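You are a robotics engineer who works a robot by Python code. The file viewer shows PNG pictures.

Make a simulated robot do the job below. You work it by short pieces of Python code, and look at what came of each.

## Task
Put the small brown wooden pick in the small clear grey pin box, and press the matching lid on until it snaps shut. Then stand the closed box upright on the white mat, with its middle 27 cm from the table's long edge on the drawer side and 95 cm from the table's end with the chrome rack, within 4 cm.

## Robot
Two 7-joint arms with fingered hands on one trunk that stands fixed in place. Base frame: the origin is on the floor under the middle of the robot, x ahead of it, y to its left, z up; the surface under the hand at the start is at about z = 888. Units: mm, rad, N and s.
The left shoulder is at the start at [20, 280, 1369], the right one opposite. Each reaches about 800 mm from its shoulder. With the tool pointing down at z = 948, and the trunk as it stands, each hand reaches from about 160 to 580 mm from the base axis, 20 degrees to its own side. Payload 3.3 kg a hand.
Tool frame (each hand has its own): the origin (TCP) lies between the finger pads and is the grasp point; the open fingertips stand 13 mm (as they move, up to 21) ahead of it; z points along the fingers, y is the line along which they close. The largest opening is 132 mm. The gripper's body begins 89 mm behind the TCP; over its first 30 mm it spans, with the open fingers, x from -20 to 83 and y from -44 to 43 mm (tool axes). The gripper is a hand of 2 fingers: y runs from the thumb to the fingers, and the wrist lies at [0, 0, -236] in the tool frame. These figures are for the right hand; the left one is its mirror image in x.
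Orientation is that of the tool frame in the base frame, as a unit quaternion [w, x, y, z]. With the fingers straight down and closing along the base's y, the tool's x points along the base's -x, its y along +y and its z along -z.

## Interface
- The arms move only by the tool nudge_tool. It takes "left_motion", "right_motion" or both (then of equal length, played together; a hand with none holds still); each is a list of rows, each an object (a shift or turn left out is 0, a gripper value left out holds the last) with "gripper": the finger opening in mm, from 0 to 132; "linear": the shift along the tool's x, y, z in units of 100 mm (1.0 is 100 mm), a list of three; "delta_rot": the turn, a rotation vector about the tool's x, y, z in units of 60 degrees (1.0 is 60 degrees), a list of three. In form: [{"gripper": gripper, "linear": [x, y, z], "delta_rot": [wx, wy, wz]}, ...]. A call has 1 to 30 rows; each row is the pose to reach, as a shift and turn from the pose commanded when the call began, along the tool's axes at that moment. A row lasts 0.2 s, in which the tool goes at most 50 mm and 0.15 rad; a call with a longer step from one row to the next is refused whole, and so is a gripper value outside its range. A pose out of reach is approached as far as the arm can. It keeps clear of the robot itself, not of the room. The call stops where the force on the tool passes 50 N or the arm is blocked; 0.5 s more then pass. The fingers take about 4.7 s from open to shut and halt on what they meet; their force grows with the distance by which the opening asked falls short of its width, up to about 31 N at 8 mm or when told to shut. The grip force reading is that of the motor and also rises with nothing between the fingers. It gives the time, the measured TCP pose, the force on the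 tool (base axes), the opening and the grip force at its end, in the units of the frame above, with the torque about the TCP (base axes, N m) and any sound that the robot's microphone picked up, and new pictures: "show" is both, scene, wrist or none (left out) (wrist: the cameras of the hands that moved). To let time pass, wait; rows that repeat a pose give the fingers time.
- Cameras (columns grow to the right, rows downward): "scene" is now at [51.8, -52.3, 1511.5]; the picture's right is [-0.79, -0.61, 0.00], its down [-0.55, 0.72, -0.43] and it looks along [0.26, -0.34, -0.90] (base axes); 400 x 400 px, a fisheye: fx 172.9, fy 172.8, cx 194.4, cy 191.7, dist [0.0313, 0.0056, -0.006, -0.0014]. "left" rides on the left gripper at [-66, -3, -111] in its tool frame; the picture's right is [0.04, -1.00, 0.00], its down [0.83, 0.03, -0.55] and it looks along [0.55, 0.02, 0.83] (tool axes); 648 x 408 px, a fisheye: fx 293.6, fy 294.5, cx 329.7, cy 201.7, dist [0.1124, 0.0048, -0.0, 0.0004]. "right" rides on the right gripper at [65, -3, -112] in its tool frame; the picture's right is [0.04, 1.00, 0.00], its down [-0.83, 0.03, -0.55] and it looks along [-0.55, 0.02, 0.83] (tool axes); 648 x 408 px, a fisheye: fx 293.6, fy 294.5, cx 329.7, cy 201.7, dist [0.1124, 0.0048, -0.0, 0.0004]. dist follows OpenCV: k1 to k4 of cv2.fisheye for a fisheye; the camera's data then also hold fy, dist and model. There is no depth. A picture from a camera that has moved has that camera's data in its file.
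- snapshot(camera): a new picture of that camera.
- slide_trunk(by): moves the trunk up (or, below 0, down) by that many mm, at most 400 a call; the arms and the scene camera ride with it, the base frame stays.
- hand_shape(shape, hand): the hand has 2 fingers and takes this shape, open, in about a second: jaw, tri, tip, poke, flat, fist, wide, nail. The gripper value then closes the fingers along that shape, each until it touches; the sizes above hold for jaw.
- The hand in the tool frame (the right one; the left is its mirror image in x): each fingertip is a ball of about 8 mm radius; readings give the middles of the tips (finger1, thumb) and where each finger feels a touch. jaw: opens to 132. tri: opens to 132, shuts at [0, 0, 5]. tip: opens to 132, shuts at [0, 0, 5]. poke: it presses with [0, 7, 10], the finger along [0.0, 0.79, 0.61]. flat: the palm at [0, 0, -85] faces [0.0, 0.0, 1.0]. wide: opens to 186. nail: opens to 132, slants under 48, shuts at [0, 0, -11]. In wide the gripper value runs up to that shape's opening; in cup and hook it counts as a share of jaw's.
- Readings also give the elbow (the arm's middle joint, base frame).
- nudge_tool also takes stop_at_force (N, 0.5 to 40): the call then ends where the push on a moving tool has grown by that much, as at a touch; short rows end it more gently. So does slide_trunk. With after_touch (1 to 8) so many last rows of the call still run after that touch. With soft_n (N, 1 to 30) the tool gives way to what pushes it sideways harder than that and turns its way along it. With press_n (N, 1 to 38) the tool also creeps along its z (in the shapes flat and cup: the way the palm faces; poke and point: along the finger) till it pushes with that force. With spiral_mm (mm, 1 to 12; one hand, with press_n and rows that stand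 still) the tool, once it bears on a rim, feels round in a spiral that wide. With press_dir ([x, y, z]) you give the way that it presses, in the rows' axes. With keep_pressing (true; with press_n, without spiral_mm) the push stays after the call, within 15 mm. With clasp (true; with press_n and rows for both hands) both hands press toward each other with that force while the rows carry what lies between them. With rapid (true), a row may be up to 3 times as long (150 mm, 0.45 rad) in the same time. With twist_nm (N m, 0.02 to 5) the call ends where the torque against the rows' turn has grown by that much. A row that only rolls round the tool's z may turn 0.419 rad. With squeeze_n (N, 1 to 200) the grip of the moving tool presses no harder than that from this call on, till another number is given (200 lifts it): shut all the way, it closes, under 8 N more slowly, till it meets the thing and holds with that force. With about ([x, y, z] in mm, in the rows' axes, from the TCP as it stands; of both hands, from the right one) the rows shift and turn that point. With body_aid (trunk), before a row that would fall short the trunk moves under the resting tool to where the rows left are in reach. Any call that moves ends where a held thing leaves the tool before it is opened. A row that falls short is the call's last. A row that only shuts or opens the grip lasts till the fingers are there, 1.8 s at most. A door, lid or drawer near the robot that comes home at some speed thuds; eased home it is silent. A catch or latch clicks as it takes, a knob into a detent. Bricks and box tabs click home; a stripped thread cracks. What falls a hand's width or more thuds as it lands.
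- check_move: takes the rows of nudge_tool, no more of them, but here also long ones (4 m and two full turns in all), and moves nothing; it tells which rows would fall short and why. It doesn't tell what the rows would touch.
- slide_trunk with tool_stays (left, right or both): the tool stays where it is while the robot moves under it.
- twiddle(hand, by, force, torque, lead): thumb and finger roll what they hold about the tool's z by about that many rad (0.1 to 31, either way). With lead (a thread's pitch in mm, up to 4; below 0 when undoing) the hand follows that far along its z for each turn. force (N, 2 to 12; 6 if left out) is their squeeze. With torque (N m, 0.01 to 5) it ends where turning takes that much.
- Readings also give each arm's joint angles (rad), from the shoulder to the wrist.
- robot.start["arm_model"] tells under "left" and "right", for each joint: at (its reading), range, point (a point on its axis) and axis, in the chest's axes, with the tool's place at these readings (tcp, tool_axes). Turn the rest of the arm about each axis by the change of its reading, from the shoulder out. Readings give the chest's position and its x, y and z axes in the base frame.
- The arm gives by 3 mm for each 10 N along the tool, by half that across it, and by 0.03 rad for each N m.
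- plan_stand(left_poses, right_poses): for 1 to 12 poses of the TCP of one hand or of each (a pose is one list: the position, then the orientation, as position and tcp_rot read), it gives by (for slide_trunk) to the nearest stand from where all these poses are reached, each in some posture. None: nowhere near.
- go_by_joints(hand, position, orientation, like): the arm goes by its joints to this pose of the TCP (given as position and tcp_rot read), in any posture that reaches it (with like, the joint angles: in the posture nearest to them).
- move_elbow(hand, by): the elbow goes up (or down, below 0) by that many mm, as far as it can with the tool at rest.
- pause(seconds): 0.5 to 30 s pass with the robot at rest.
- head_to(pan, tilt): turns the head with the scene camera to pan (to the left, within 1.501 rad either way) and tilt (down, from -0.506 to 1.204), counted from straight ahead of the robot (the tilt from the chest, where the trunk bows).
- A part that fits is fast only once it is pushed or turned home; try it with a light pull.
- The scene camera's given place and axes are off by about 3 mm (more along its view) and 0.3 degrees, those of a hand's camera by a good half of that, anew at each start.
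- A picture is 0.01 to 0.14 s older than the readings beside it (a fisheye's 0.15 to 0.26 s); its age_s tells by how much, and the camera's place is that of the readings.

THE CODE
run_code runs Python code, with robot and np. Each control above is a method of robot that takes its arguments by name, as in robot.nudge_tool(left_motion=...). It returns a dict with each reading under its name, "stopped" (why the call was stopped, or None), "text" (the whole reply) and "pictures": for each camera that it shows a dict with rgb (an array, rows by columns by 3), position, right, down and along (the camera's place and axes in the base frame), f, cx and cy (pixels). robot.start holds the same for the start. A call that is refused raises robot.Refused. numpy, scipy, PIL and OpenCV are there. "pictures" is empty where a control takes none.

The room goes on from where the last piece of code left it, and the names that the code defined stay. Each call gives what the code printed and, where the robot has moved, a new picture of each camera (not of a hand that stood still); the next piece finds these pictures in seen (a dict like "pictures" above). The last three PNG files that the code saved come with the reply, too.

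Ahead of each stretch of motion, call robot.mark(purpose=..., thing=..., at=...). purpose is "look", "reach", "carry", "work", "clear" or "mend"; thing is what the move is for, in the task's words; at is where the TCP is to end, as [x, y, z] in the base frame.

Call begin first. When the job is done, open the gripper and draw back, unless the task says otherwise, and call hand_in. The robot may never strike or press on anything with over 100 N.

Request:
begin()

```text
The code runs in /workdir/runs/start0.
t: 0.0
left_position: [282.1, -42.5, 1334.9]
left_tcp_rot: [0.001, 0.002, 1.0, 0.0]
left_force: [0.0, -0.8, -0.1]
left_moment: [-0.01, 0.01, 0.0]
left_opening: 131.7
left_finger_force: 0.0
left_shape: jaw
left_fingertips: [[0.0, 74.0, 6.2], [0.4, -75.9, 4.9]]
left_joint angles: [2.697, -0.304, -1.95, 1.361, -0.934, 1.183, -1.276]
left_elbow: [144.9, 167.7, 1607.0]
right_position: [274.1, -379.9, 1194.3]
right_tcp_rot: [-0.001, 0.0, 1.0, 0.001]
right_force: [-0.5, 0.0, -0.3]
right_moment: [0.03, 0.0, -0.03]
right_opening: 131.9
right_finger_force: 0.0
right_shape: jaw
right_fingertips: [[0.5, 73.7, 5.5], [0.7, -74.0, 5.7]]
right_joint angles: [-0.262, 2.337, 0.347, 2.321, -1.014, 0.503, 1.14]
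right_elbow: [99.1, -485.3, 1564.1]
trunk travel left (down, up): [-650.0, 111.0]
chest position: [4.1, -3.2, 1377.5]
chest axes: [[1.0, -0.0002, -0.0044], [0.0002, 1.0, 0.0022], [0.0044, -0.0022, 1.0]]
head pan, tilt: [-0.918, 1.119]
at 0 s; pictures: scene, right, left
```

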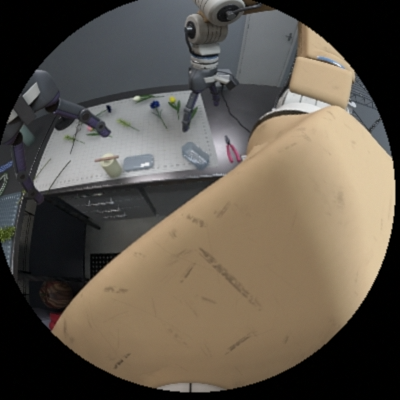

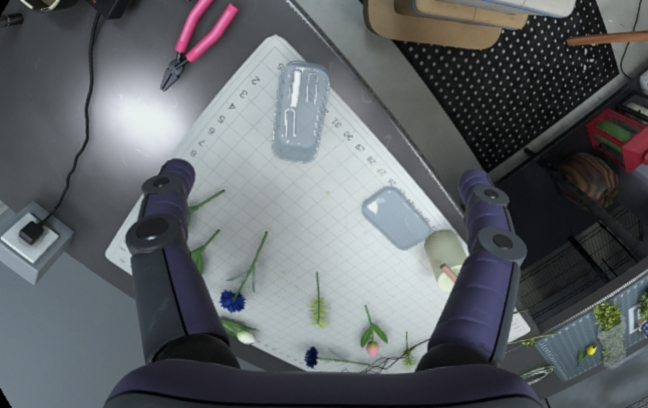

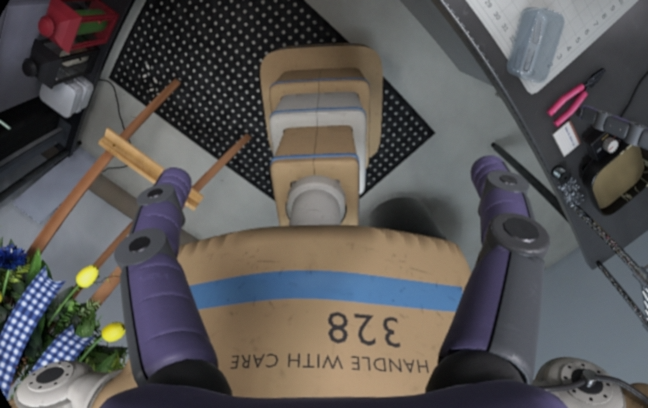

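```python
from PIL import Image
import cv2, json
S=robot.start
print(S.keys())
for k,p in S['pictures'].items():
    print(k,{a:(b if a!='rgb' else b.shape) for a,b in p.items()})
print(S['arm_model'])
def up(p,name,box=None,s=3):
    im=Image.fromarray(p['rgb'])
    if box: im=im.crop(box)
    im=im.resize((int(im.width*s),int(im.height*s)),Image.BICUBIC); im.save(name)
up(S['pictures']['scene'],'a.png',None,3)
up(S['pictures']['right'],'b.png',None,2.5)
up(S['pictures']['left'],'c.png',None,2.5)
```

```text
dict_keys(['stopped', 'text', 't', 'left_position', 'left_tcp_rot', 'left_force', 'left_moment', 'left_opening', 'left_finger_force', 'left_shape', 'left_fingertips', 'left_joint angles', 'left_elbow', 'right_position', 'right_tcp_rot', 'right_force', 'right_moment', 'right_opening', 'right_finger_force', 'right_shape', 'right_fingertips', 'right_joint angles', 'right_elbow', 'trunk travel left (down, up)', 'chest position', 'chest axes', 'head pan, tilt', 'pictures', 'arm_model'])
scene {'position': array([  51.8,  -52.3, 1511.5]), 'right': array([-7.941e-01, -6.078e-01,  6.000e-04]), 'down': array([-0.5479,  0.7154, -0.4337]), 'along': array([ 0.2632, -0.3447, -0.901 ]), 'f': 172.9, 'cx': 194.4, 'cy': 191.7, 'fy': 172.8, 'dist': array([ 0.0313,  0.0056, -0.006 , -0.0014]), 'model': 'fisheye', 'age_s': 0.219, 'rgb': (400, 400, 3)}
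right {'position': array([ 207.3, -382.2, 1304.9]), 'right': array([-0.0407,  0.9992,  0.0035]), 'down': array([0.8329, 0.032 , 0.5525]), 'along': array([ 0.552 ,  0.0255, -0.8335]), 'f': 293.6, 'cx': 329.7, 'cy': 201.7, 'fy': 294.5, 'dist': array([ 0.1124,  0.0048, -0.    ,  0.0004]), 'model': 'fisheye', 'age_s': 0.204, 'rgb': (408, 648, 3)}
left {'position': array([ 347.1,  -43.5, 1445.5]), 'right': array([-0.0432, -0.999 , -0.0012]), 'down': array([-0.8322,  0.0353,  0.5534]), 'along': array([-0.5527,  0.0249, -0.833 ]), 'f': 293.6, 'cx': 329.7, 'cy': 201.7, 'fy': 294.5, 'dist': array([ 0.1124,  0.0048, -0.    ,  0.0004]), 'model': 'fisheye', 'age_s': 0.223, 'rgb': (408, 648, 3)}
{'left': {'at': [2.69584, -0.30404, -1.94918, 1.36101, -0.9334, 1.18333, -1.27653], 'range': [[-1.15192, 2.96706], [-0.40143, 2.56563], [-2.56563, 2.56563], [0.03491, 2.51327], [-1.46608, 1.46608], [-2.00713, 2.00713], [-3.00197, 3.00197]], 'point': [[16.8, 217.1, -8.5], [16.8, 283.2, -8.7], [52.5, 257.2, 66.7], [142.0, 171.4, 230.9], [210.5, -15.8, 213.8], [273.4, -34.9, 187.5], [273.7, -35.2, 132.5]], 'axis': [[0.0, -1.0, 0.0022], [-0.9033, 0.0009, 0.4291], [-0.4094, 0.2976, -0.8625], [0.8869, 0.3517, -0.2996], [-0.3558, 0.1062, -0.9285], [0.2908, 0.9568, -0.002], [-0.0061, 0.0039, 1.0]], 'slides': [False, False, False, False, False, False, False], 'tcp': [274.8, -35.9, -48.8], 'tool_axes': [[-1.0, 0.0009, -0.0061], [0.0009, 1.0, -0.0039], [0.0061, -0.0039, -1.0]]}, 'right': {'at': [-0.26232, 2.33647, 0.34645, 2.32059, -1.01316, 0.50265, 1.139], 'range': [[-1.15192, 2.96706], [-0.40143, 2.56563], [-2.56563, 2.56563], [0.03491, 2.51327], [-1.46608, 1.46608], [-2.00713, 2.00713], [-3.00197, 3.00197]], 'point': [[16.8, -211.2, -7.6], [16.8, -277.3, -7.5], [32.3, -340.1, 51.2], [96.2, -480.1, 187.9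], [235.4, -359.3, 110.3], [266.7, -373.7, 48.4], [267.1, -373.8, -6.6]], 'axis': [[0.0, -1.0, 0.0022], [-0.9664, 0.0006, 0.257], [0.1781, -0.7194, 0.6713], [-0.1539, 0.6535, 0.7411], [0.7927, -0.3661, 0.4874], [0.419, 0.908, 0.0004], [0.0059, -0.0023, -1.0]], 'slides': [False, False, False, False, False, False, False], 'tcp': [268.1, -374.2, -187.9], 'tool_axes': [[-1.0, 0.0006, -0.006], [0.0006, 1.0, -0.0023], [0.0059, -0.0023, -1.0]]}}
at 0 s; pictures: a.png, b.png, c.png
```

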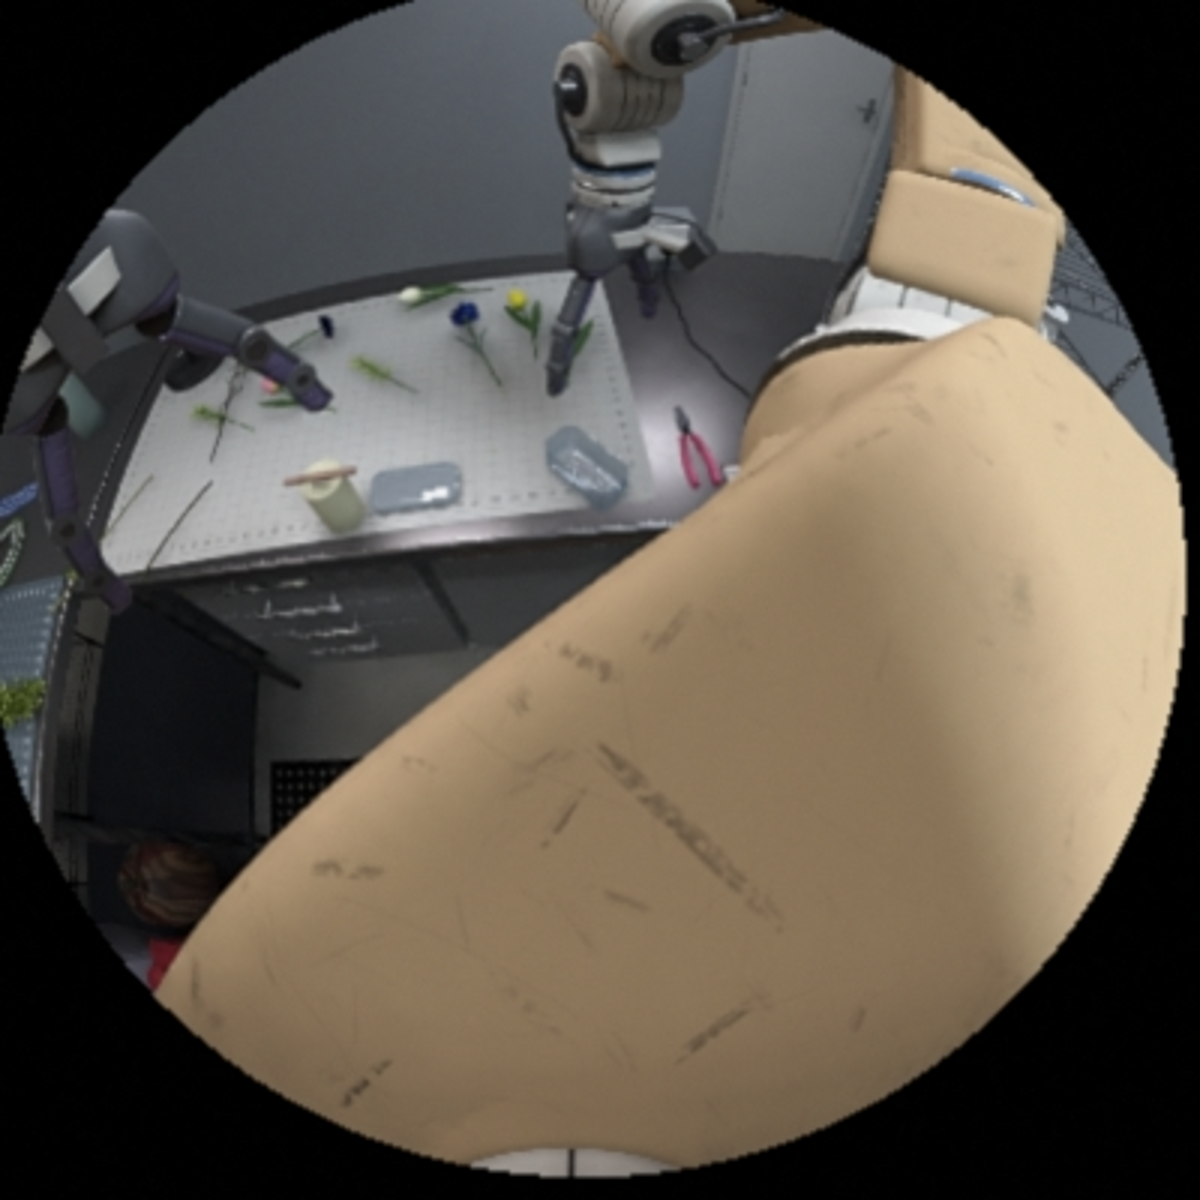

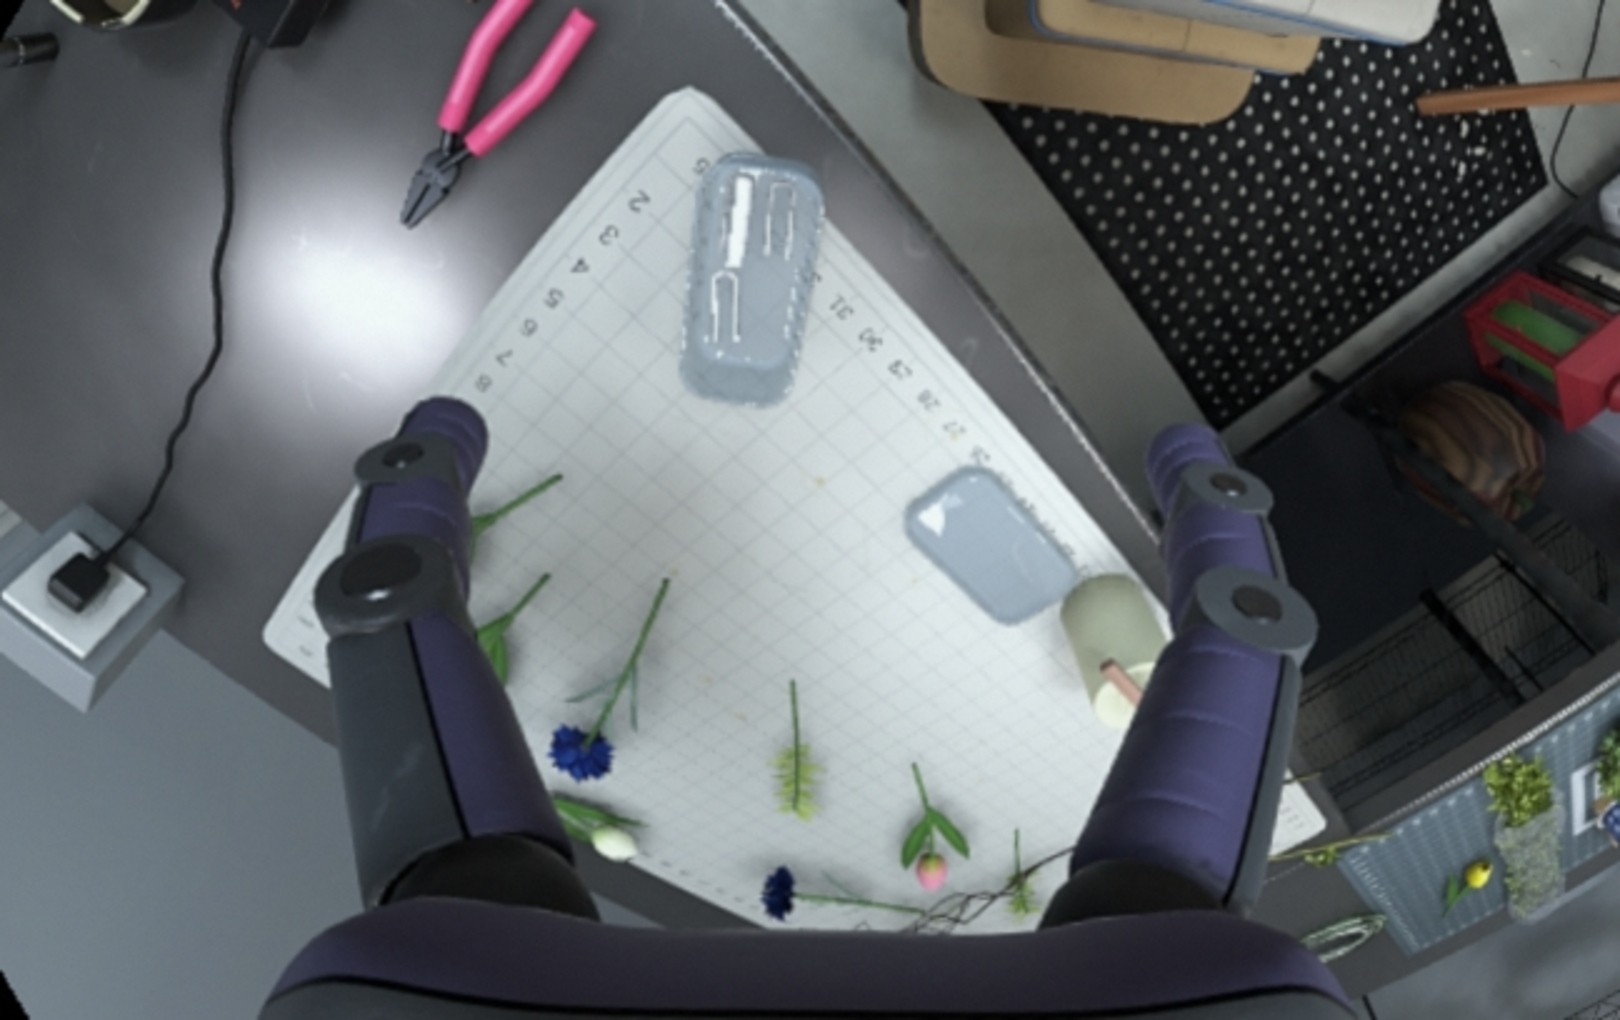

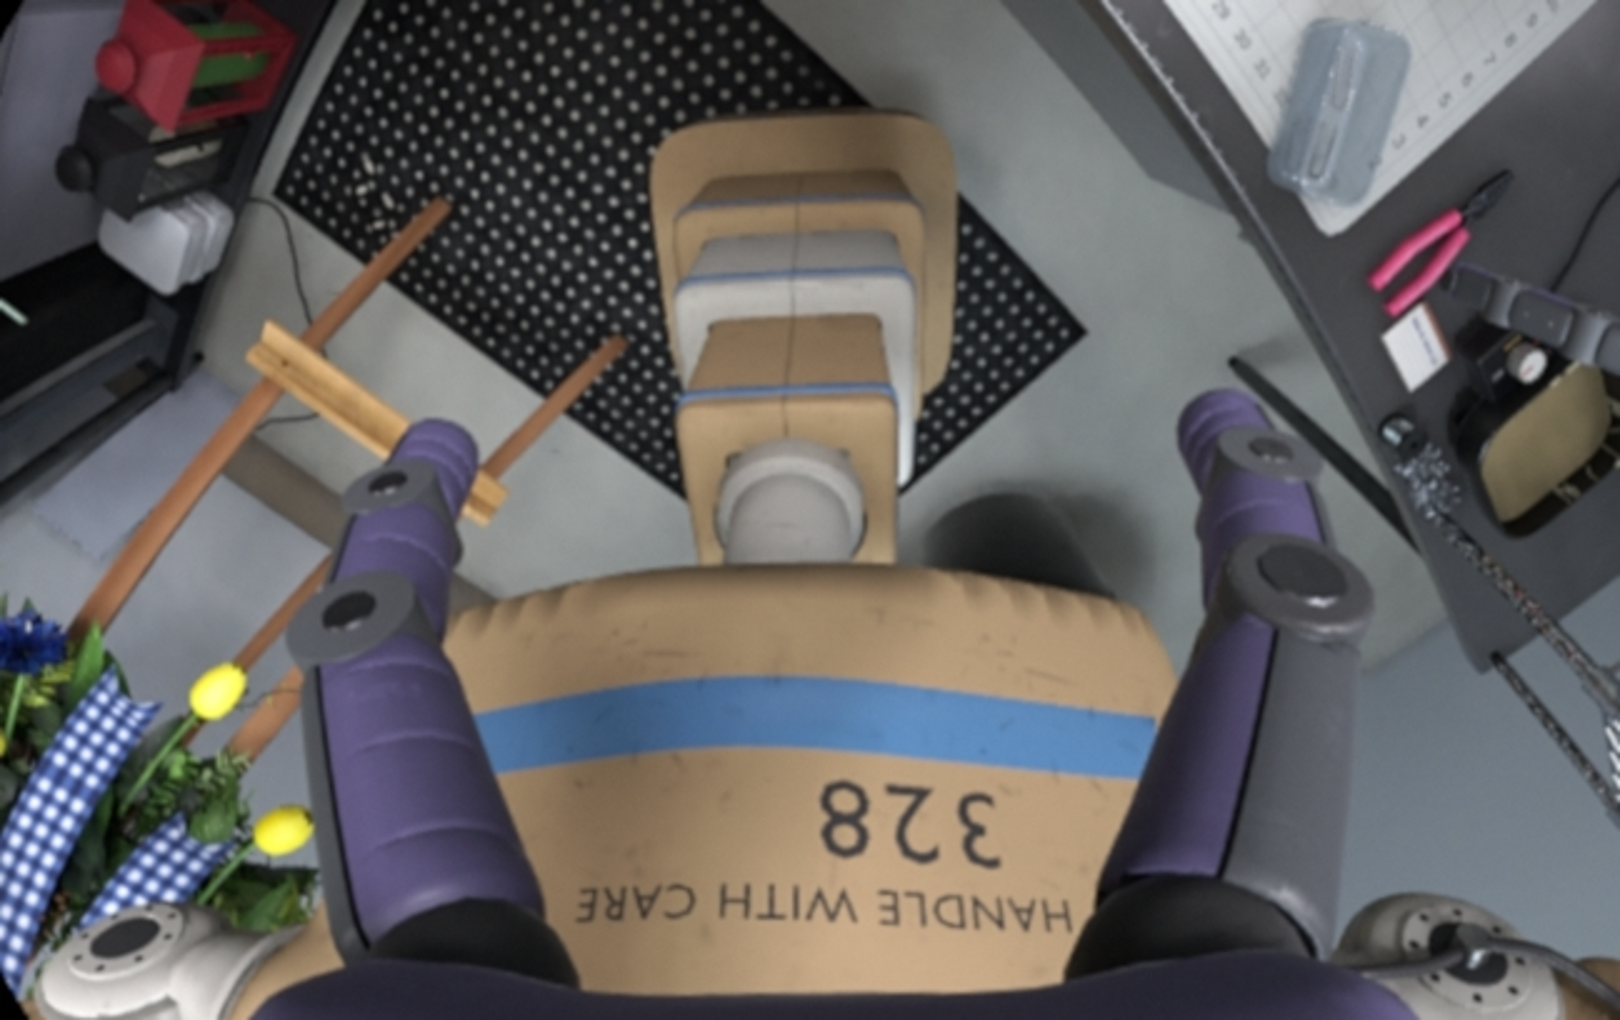

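```python
from scipy.spatial.transform import Rotation as Rot
from PIL import ImageDraw
def camR(p): return np.array([p['right'],p['down'],p['along']],float)
def proj(p,P):
    P=np.asarray(P,float); sh=P.shape[:-1]
    q=(P.reshape(-1,3)-p['position'])@camR(p).T
    r=np.hypot(q[:,0],q[:,1]); th=np.arctan2(r,q[:,2]); k=p['dist']
    td=th*(1+k[0]*th**2+k[1]*th**4+k[2]*th**6+k[3]*th**8)
    s=td/np.maximum(r,1e-9)
    return np.stack([p['cx']+p['f']*q[:,0]*s,p['cy']+p['fy']*q[:,1]*s],-1).reshape(sh+(2,))
def ray(p,u,v):
    x=(u-p['cx'])/p['f']; y=(v-p['cy'])/p['fy']; td=np.hypot(x,y); k=p['dist']; th=td
    for _ in range(30):
        f=th*(1+k[0]*th**2+k[1]*th**4+k[2]*th**6+k[3]*th**8)-td
        th-=f/(1+3*k[0]*th**2+5*k[1]*th**4+7*k[2]*th**6+9*k[3]*th**8)
    d=np.array([np.sin(th)*x/max(td,1e-9),np.sin(th)*y/max(td,1e-9),np.cos(th)])
    return d@camR(p)
def onz(p,u,v,z):
    d=ray(p,u,v); return p['position']+d*(z-p['position'][2])/d[2]
def tri(obs):
    A=np.zeros((3,3));b=np.zeros(3)
    for p,u,v in obs:
        d=ray(p,u,v); d/=np.linalg.norm(d); M=np.eye(3)-np.outer(d,d); A+=M; b+=M@p['position']
    X=np.linalg.solve(A,b)
    return X,[np.round(proj(p,X)-[u,v],1) for p,u,v in obs]
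def ortho(p,z,xr,yr,s=1.0,name=None,grid=100):
    # picture: up=+x, left=+y
    xs=np.arange(xr[1],xr[0],-1/s); ys=np.arange(yr[1],yr[0],-1/s)
    X,Y=np.meshgrid(xs,ys,indexing='ij')
    uv=proj(p,np.stack([X,Y,np.full_like(X,z)],-1)).astype(np.float32)
    im=Image.fromarray(cv2.remap(p['rgb'],uv[...,0],uv[...,1],cv2.INTER_CUBIC))
    if grid:
        d=ImageDraw.Draw(im,'RGBA')
        for x in range(int(np.ceil(xr[0]/grid))*grid,int(xr[1])+1,grid):
            d.line([(0,(xr[1]-x)*s),(im.width,(xr[1]-x)*s)],fill=(255,255,0,70)); d.text((2,(xr[1]-x)*s),str(x),fill=(255,0,0,255))
        for y in range(int(np.ceil(yr[0]/grid))*grid,int(yr[1])+1,grid):
            d.line([((yr[1]-y)*s,0),((yr[1]-y)*s,im.height)],fill=(255,255,0,70)); d.text(((yr[1]-y)*s+2,2),str(y),fill=(255,0,0,255))
    if name: im.save(name)
    return im
P0=S['pictures']
for k,n in zip(['scene','right','left'],'abc'):
    ortho(P0[k],888,(-600,1100),(-1300,400),0.7,n+'.png')
```

```text
at 0 s; pictures: a.png, b.png, c.png
```

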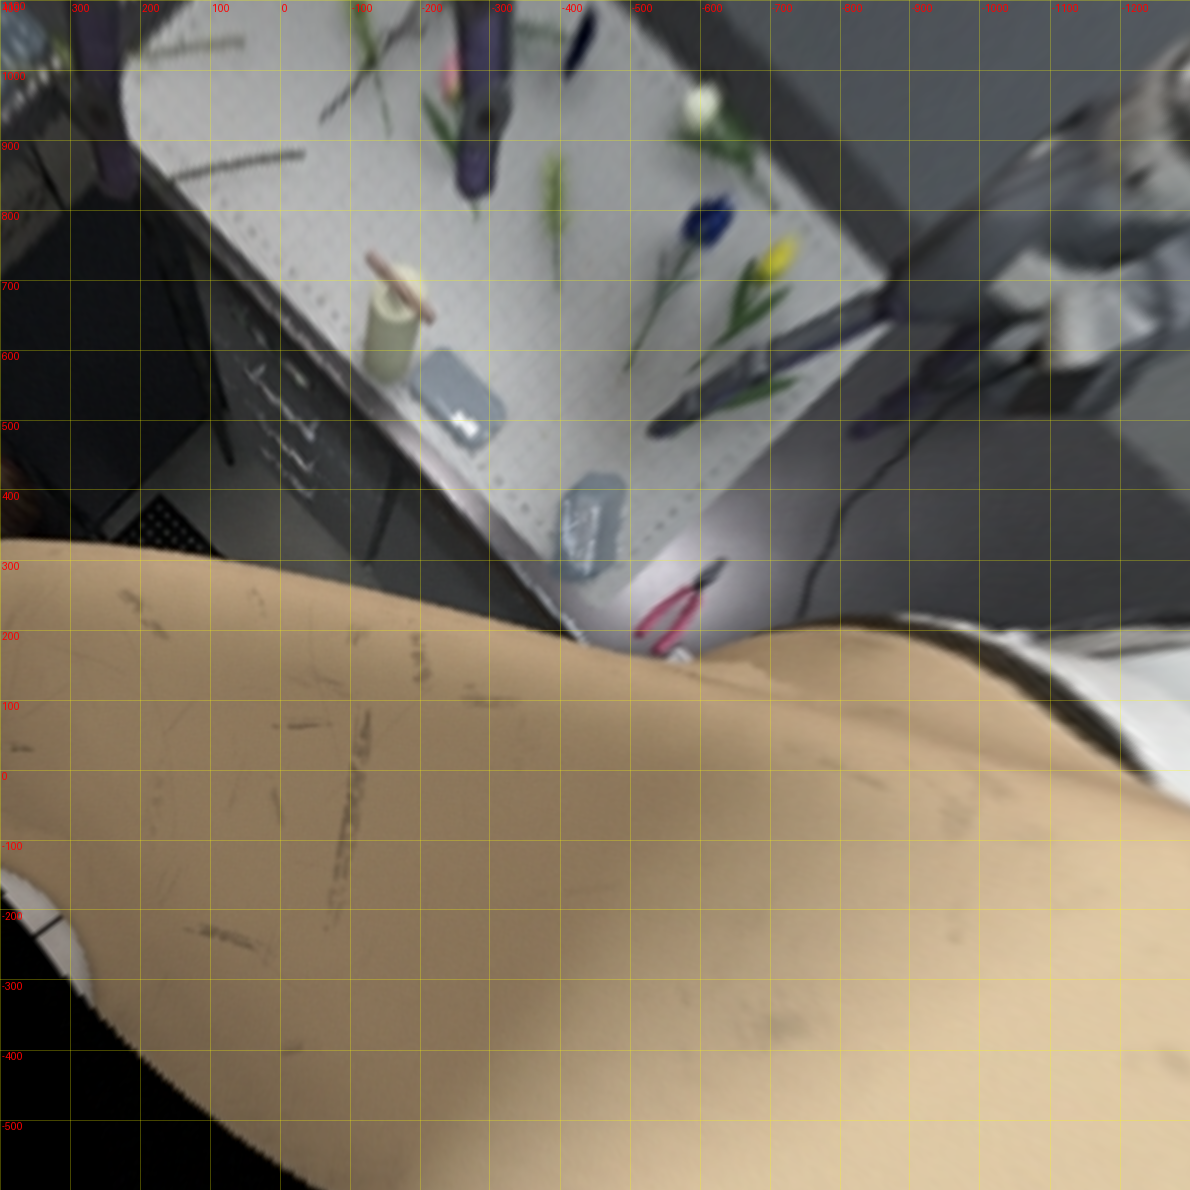

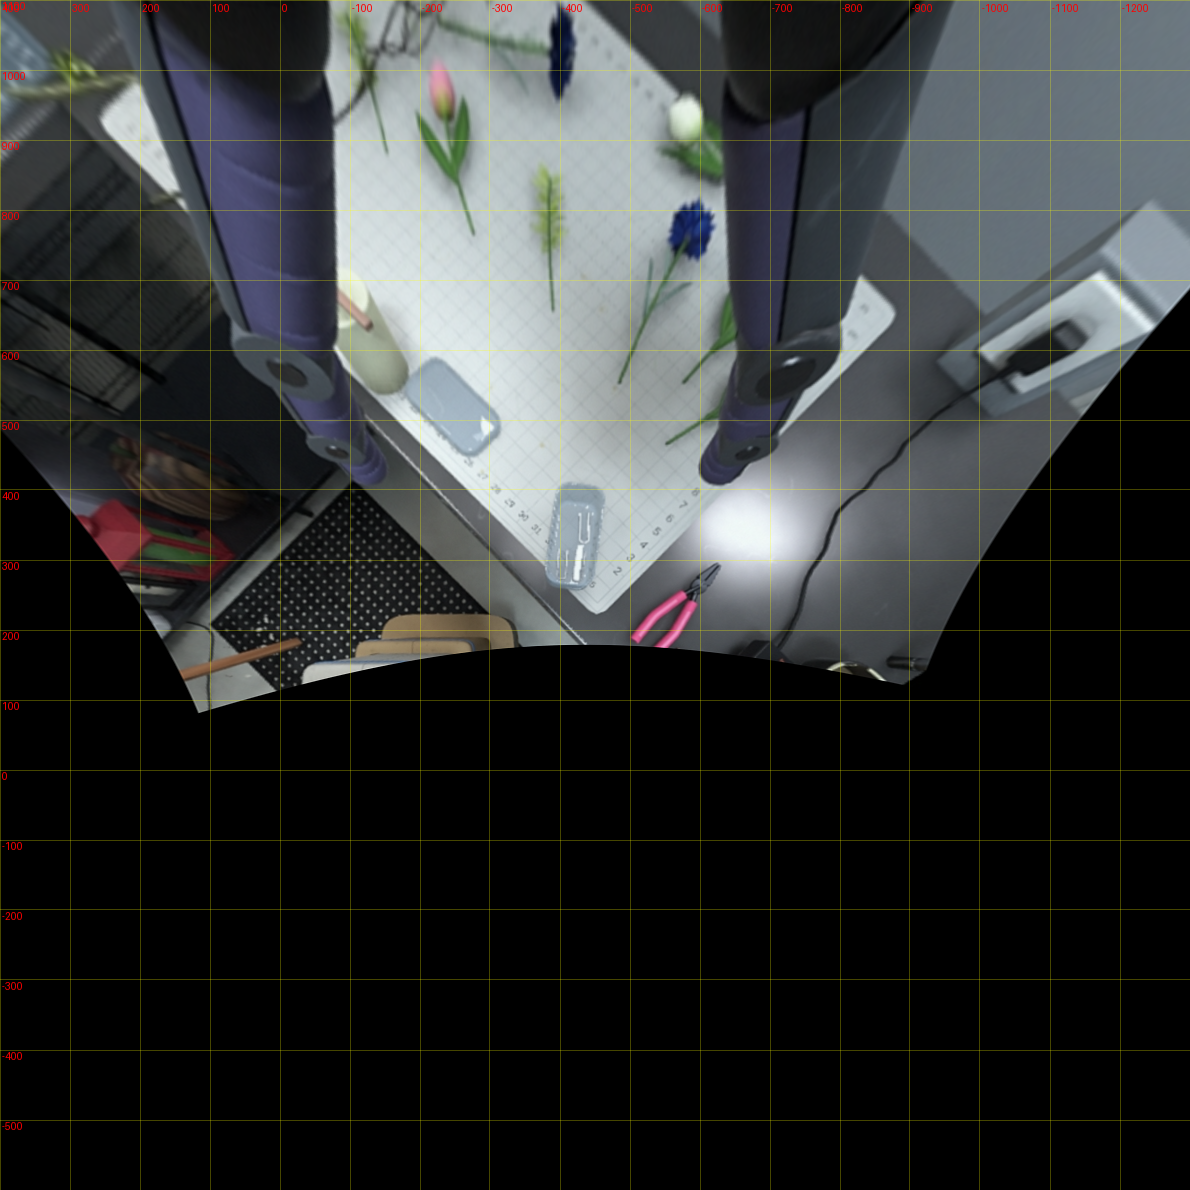

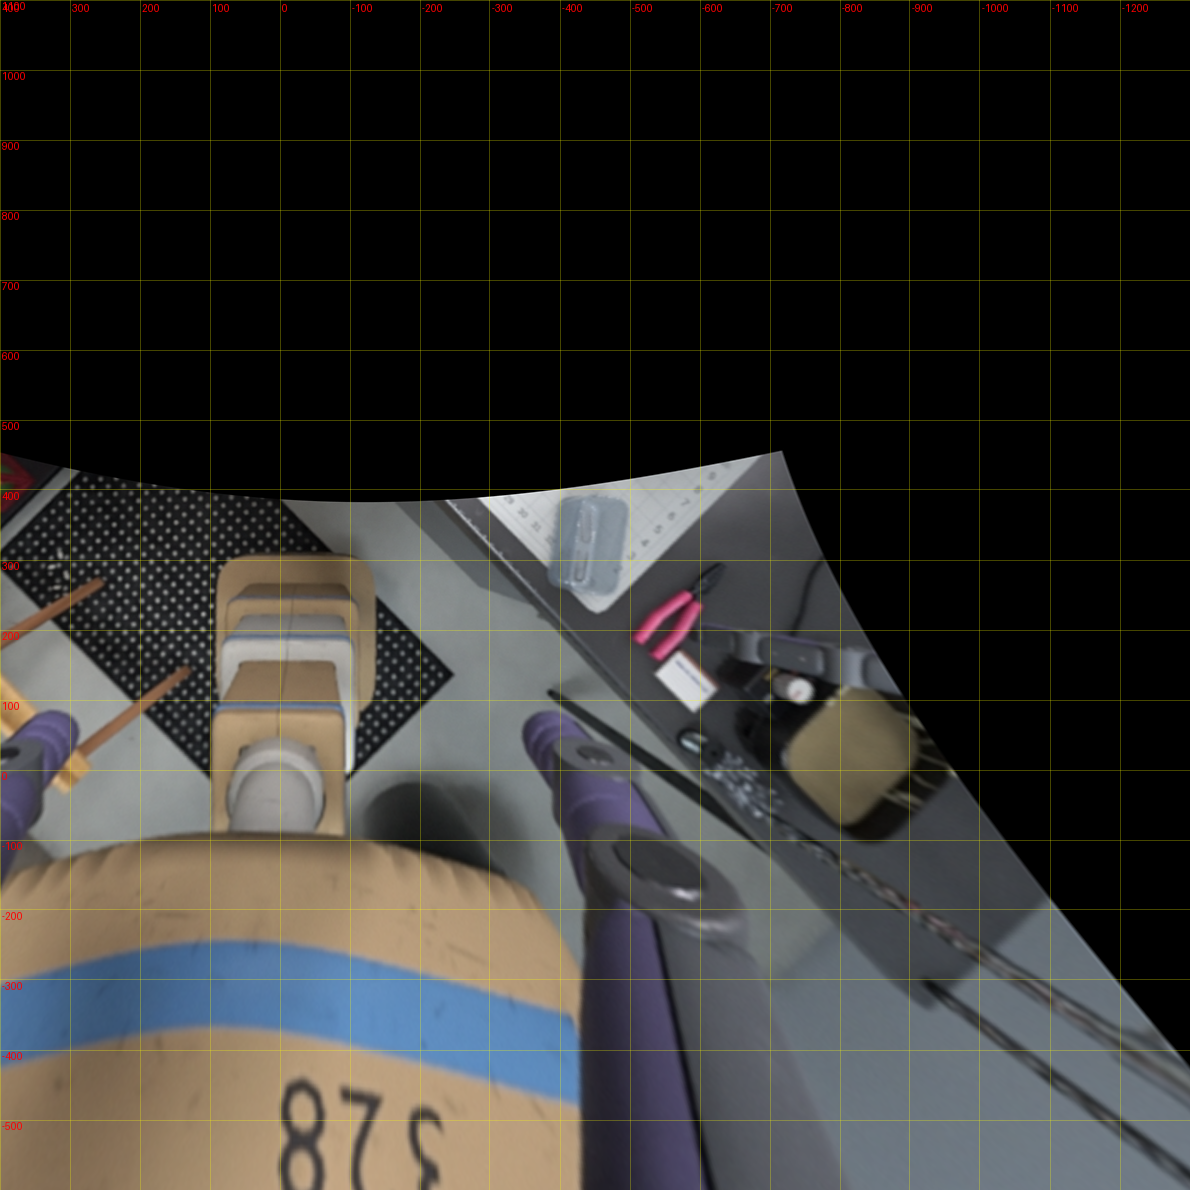

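```python
def crop(p,box,s,name=None,step=10):
    x0,y0,x1,y1=box
    M=np.array([[s,0,-x0*s],[0,s,-y0*s]],float)
    im=Image.fromarray(cv2.warpAffine(p['rgb'],M,(int((x1-x0)*s),int((y1-y0)*s)),flags=cv2.INTER_CUBIC))
    d=ImageDraw.Draw(im,'RGBA')
    for u in range(int(np.ceil(x0/step))*step,x1,step):
        d.line([((u-x0)*s,0),((u-x0)*s,8)],fill=(255,255,0,255)); d.text(((u-x0)*s+2,8),str(u),fill=(255,0,0,255))
    for v in range(int(np.ceil(y0/step))*step,y1,step):
        d.line([(0,(v-y0)*s),(8,(v-y0)*s)],fill=(255,255,0,255)); d.text((10,(v-y0)*s-4),str(v),fill=(255,0,0,255))
    if name: im.save(name)
    return im
crop(P0['right'],(240,20,360,180),7,'a.png')
crop(P0['scene'],(80,125,250,190),9,'b.png')
crop(P0['left'],(470,0,620,130),8,'c.png')
```

```text
at 0 s; pictures: a.png, b.png, c.png
```

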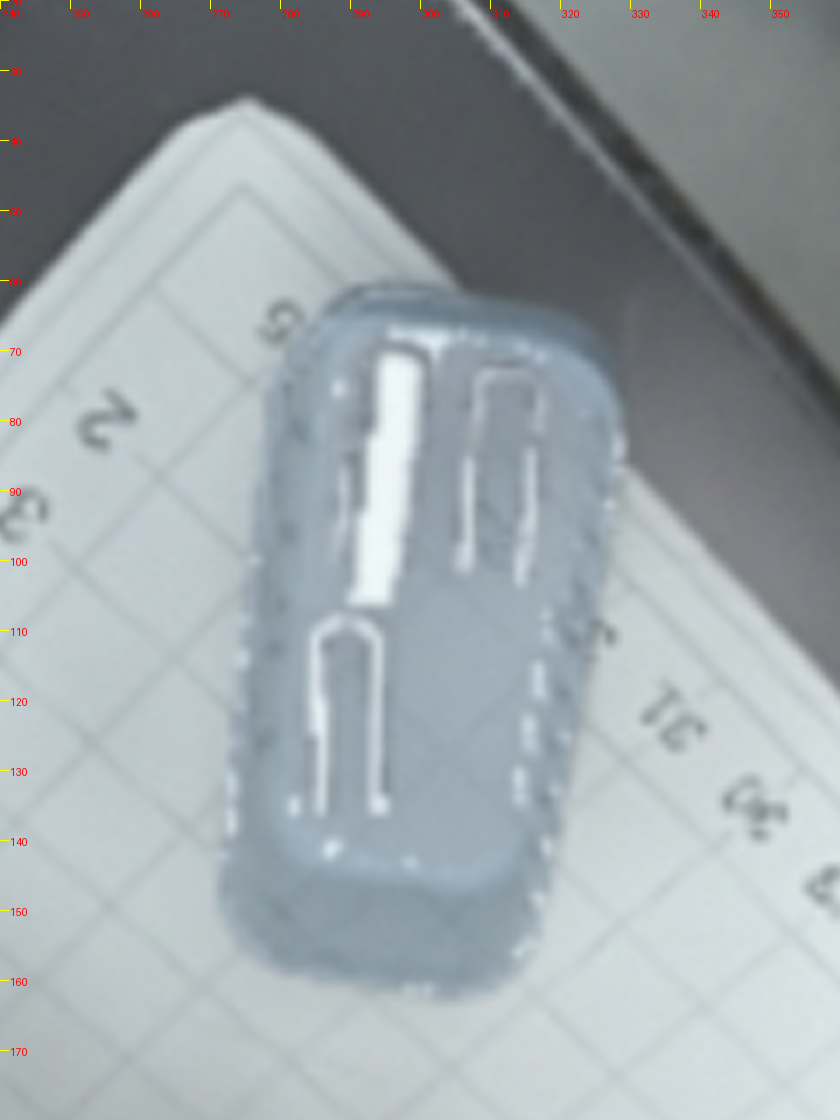

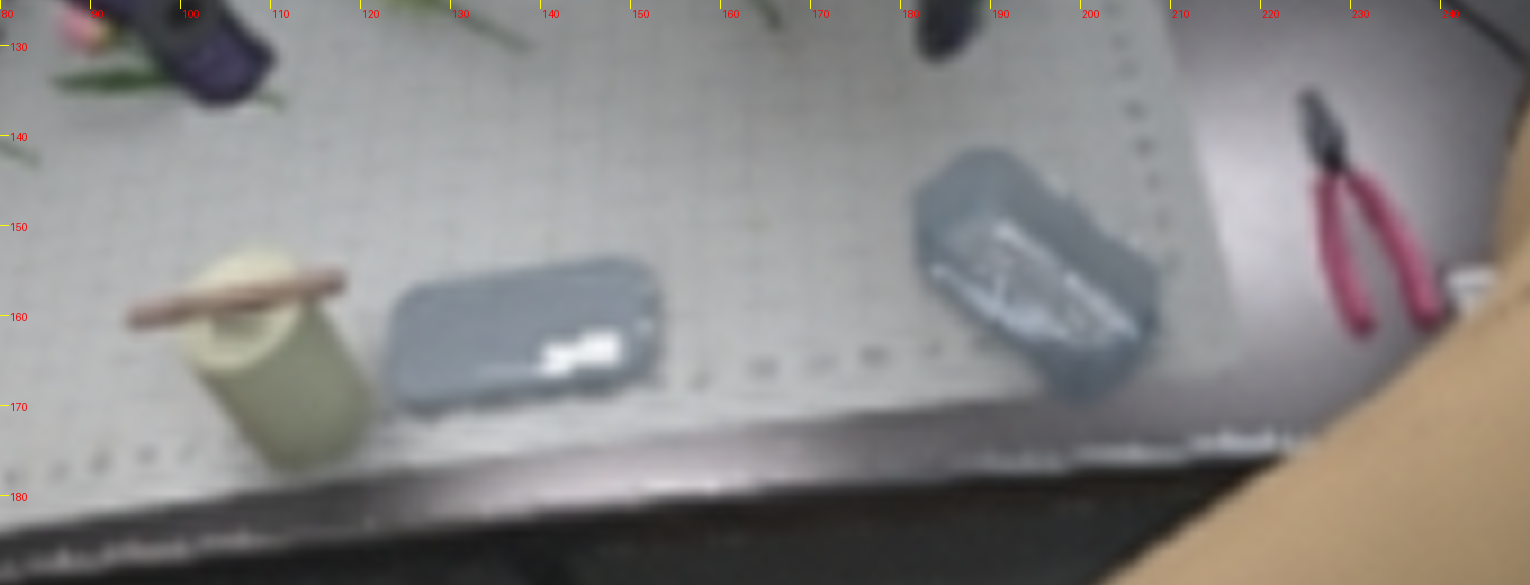

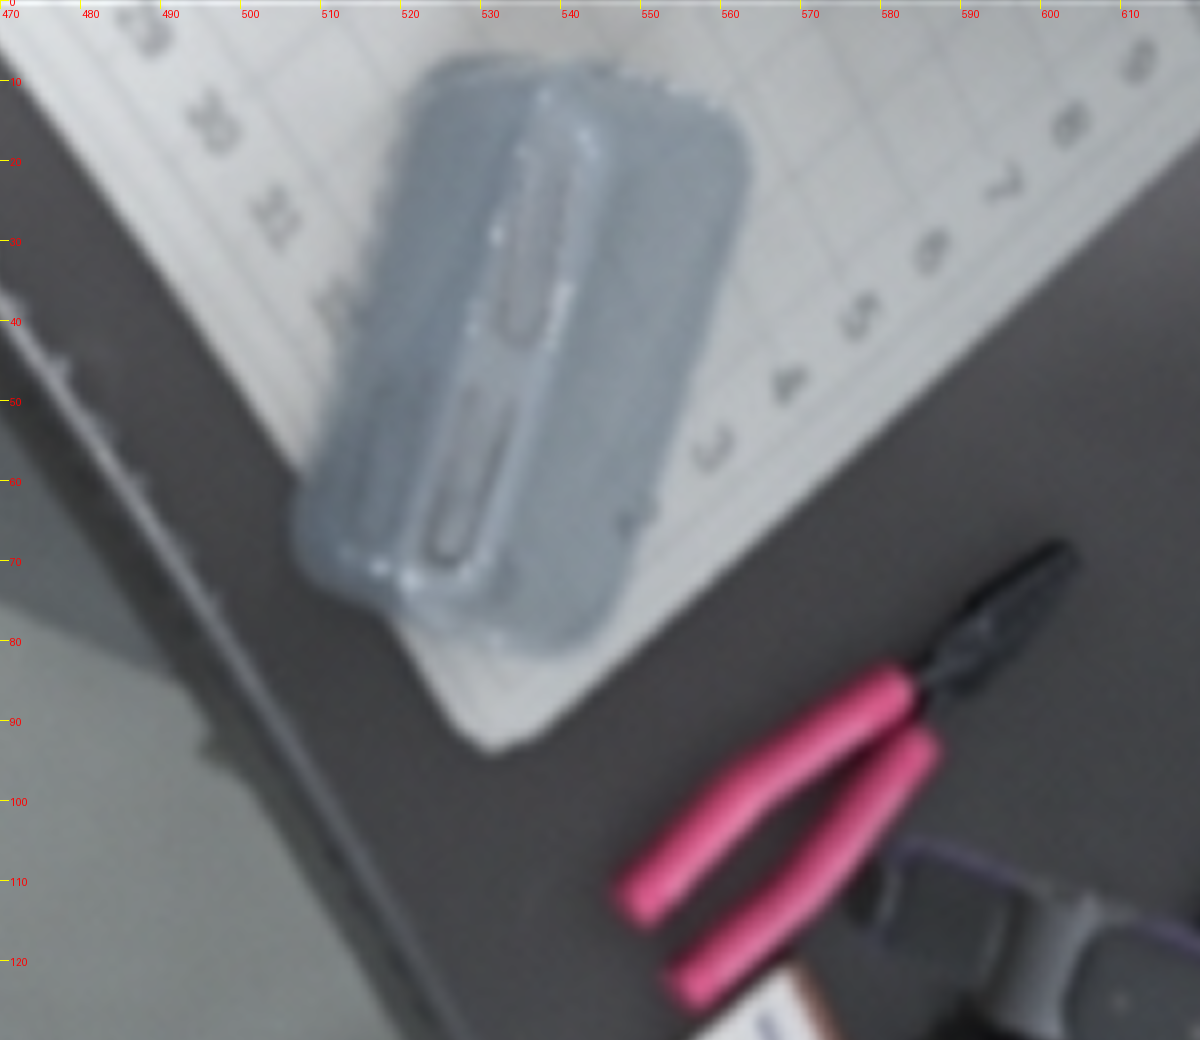

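```python
crop(P0['right'],(350,170,490,310),8,'a.png')
crop(P0['left'],(520,120,648,330),6,'b.png')
sc,ri,le=P0['scene'],P0['right'],P0['left']
print('mat corner',tri([(ri,275.3,33.8),(le,531.5,94.3)]))
print('mat corner',tri([(ri,275.3,33.8),(le,531.5,94.3),(sc,217.5,166.5)]))
print('plier tip',tri([(ri,163,89.6),(le,603.5,68.3),(sc,225.3,135)]))
print('blue stem',tri([(ri,266.6,231.4),(sc,166.6,128.5)]))
print('green stem',tri([(ri,317.2,272.2),(sc,138.5,130.3)]))
print('pink stem',tri([(ri,365.7,305.5),(sc,111.5,136.6)]))
print('pick end',tri([(ri,442.5,266),(sc,118.3,156.2)]))
```

```text
mat corner (array([ 223.52771772, -451.5522114 ,  889.6052251 ]), [array([-0.2,  0.5]), array([-0.3,  0.3])])
mat corner (array([ 224.94887134, -449.37382798,  891.56152093]), [array([1.2, 1.7]), array([-0.4, -0.2]), array([ 0.7, -0.2])])
plier tip (array([ 294.82884165, -617.93950921,  901.7314738 ]), [array([-0.6,  2.3]), array([0.5, 0.9]), array([-0.1,  0.7])])
blue stem (array([ 552.74264342, -481.88424588,  897.63474945]), [array([-0.1,  3.1]), array([0.7, 0.8])])
green stem (array([ 665.94767287, -388.87489085,  894.07816708]), [array([-0.5,  4.9]), array([1.1, 1.6])])
pink stem (array([ 769.34052293, -275.7955432 ,  894.65736492]), [array([-0.4,  2.8]), array([0.6, 1. ])])
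pick end (array([ 534.18899875, -189.14626674,  993.82257977]), [array([-0.2,  3.2]), array([0.7, 1. ])])
at 0 s; pictures: a.png, b.png
```

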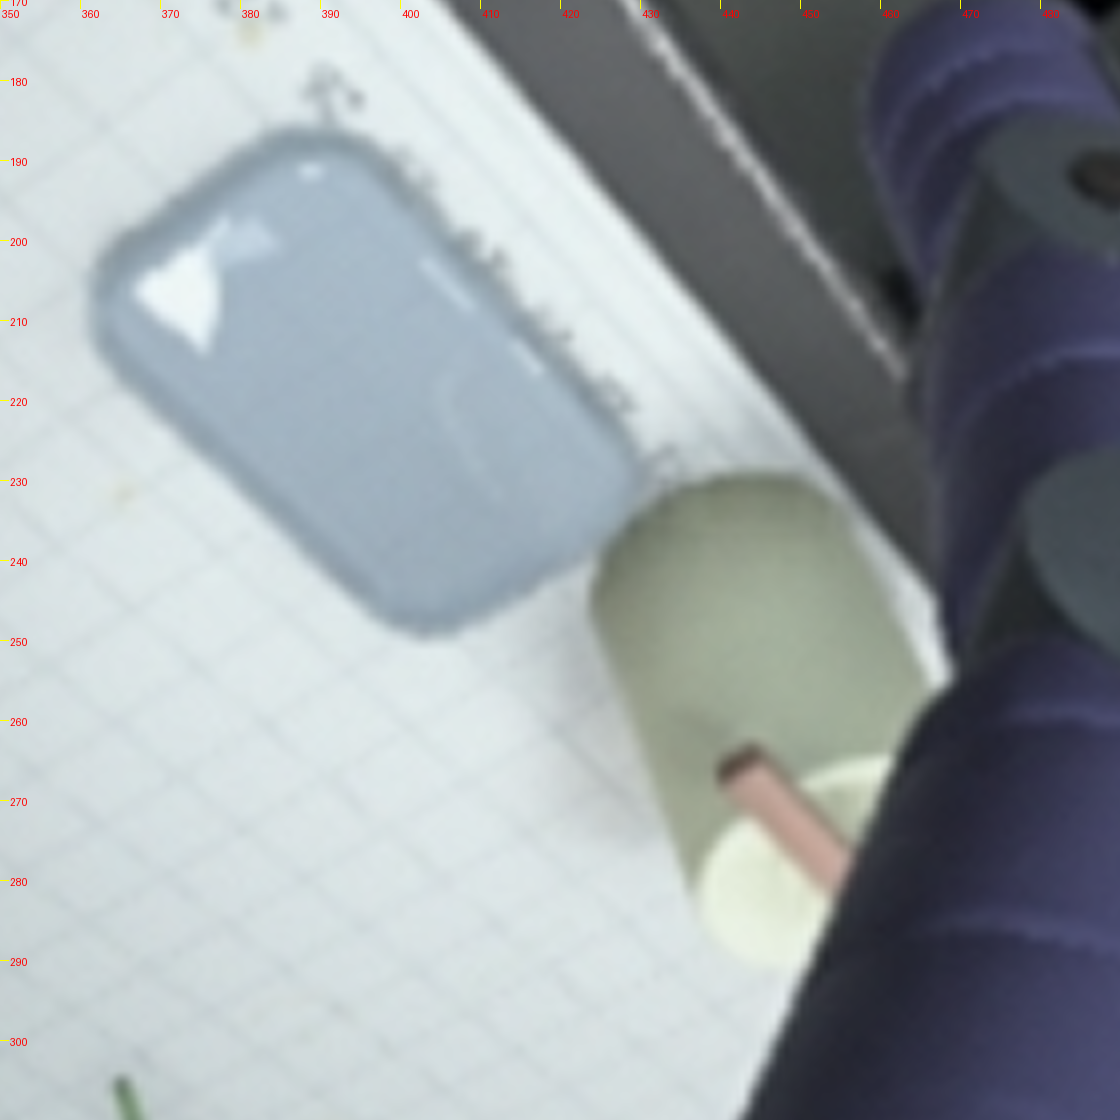

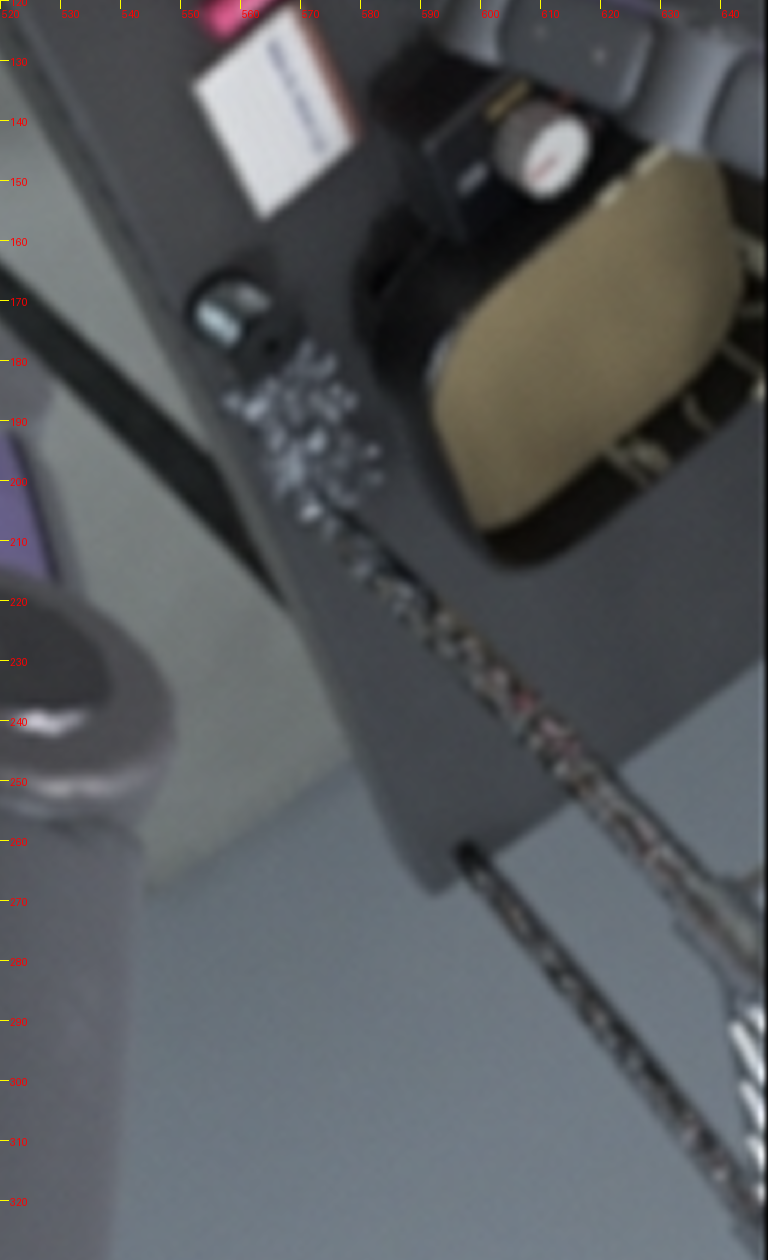

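```python
Z=888
pts=[onz(ri,u,v,Z) for u,v in [(305.5,20),(330,46.5),(360,79),(428,170),(446,193),(462,216.5)]]+[onz(le,u,v,Z) for u,v in [(470,36.5),(480,50.5),(496,75)]]
pts=np.array(pts); print(pts.round(1))
endp=np.array([onz(le,u,v,Z) for u,v in [(592.5,269),(602.5,261),(612,253.8),(625,245),(647,229.3)]]); print(endp.round(1))
c=pts[:,:2].mean(0); u_,s_,vt=np.linalg.svd(pts[:,:2]-c); e=vt[0]*np.sign(vt[0][0]); print(c,e,np.degrees(np.arctan2(e[1],e[0])))
n=np.array([e[1],-e[0]])
print((pts[:,:2]-c)@n,(endp[:,:2]-c)@e,(endp[:,:2]-c)@n)
s0=((endp[:,:2]-c)@e).mean()
T=c+e*(s0+950)+n*270; print('target',T)
im=ortho(ri,890,(200,800),(-700,-50),1.8,None,50)
d=ImageDraw.Draw(im); cx_,cy_=(-50-T[1])*1.8,(800-T[0])*1.8; d.ellipse([cx_-72,cy_-72,cx_+72,cy_+72],outline='red'); im.save('a.png')
im=ortho(le,888,(-400,450),(-1150,-200),1.3,None,50); 
a=np.array(im).astype(float); a=np.clip((a-40)*2.2,0,255); Image.fromarray(a.astype(np.uint8)).save('b.png')
```

```text
[[ 205.  -412.   888. ]
 [ 238.  -379.1  888. ]
 [ 279.5 -335.9  888. ]
 [ 415.3 -211.5  888. ]
 [ 457.6 -168.8  888. ]
 [ 506.8 -123.1  888. ]
 [ 326.  -297.6  888. ]
 [ 301.9 -320.9  888. ]
 [ 257.7 -362.2  888. ]]
[[ -340.3  -924.7   888. ]
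 [ -305.8  -951.5   888. ]
 [ -276.   -979.    888. ]
 [ -241.3 -1021.6   888. ]
 [ -180.  -1094.9   888. ]]
[ 331.98214988 -290.11183275] [0.72292918 0.69092214] 43.70314848699306
[ 0.35172885 -0.65391048 -3.14997653  0.71695036 -0.91500135  0.00543467
  1.27455821  1.51805457  0.85216169] [-924.5237736  -918.08235667 -915.50167188 -919.80526729 -926.17812967] [ -5.72345418  37.49835701  77.99917823 132.73820614 228.01862351]
target [ 539.62747313 -465.14038717]
at 0 s; pictures: a.png, b.png
```

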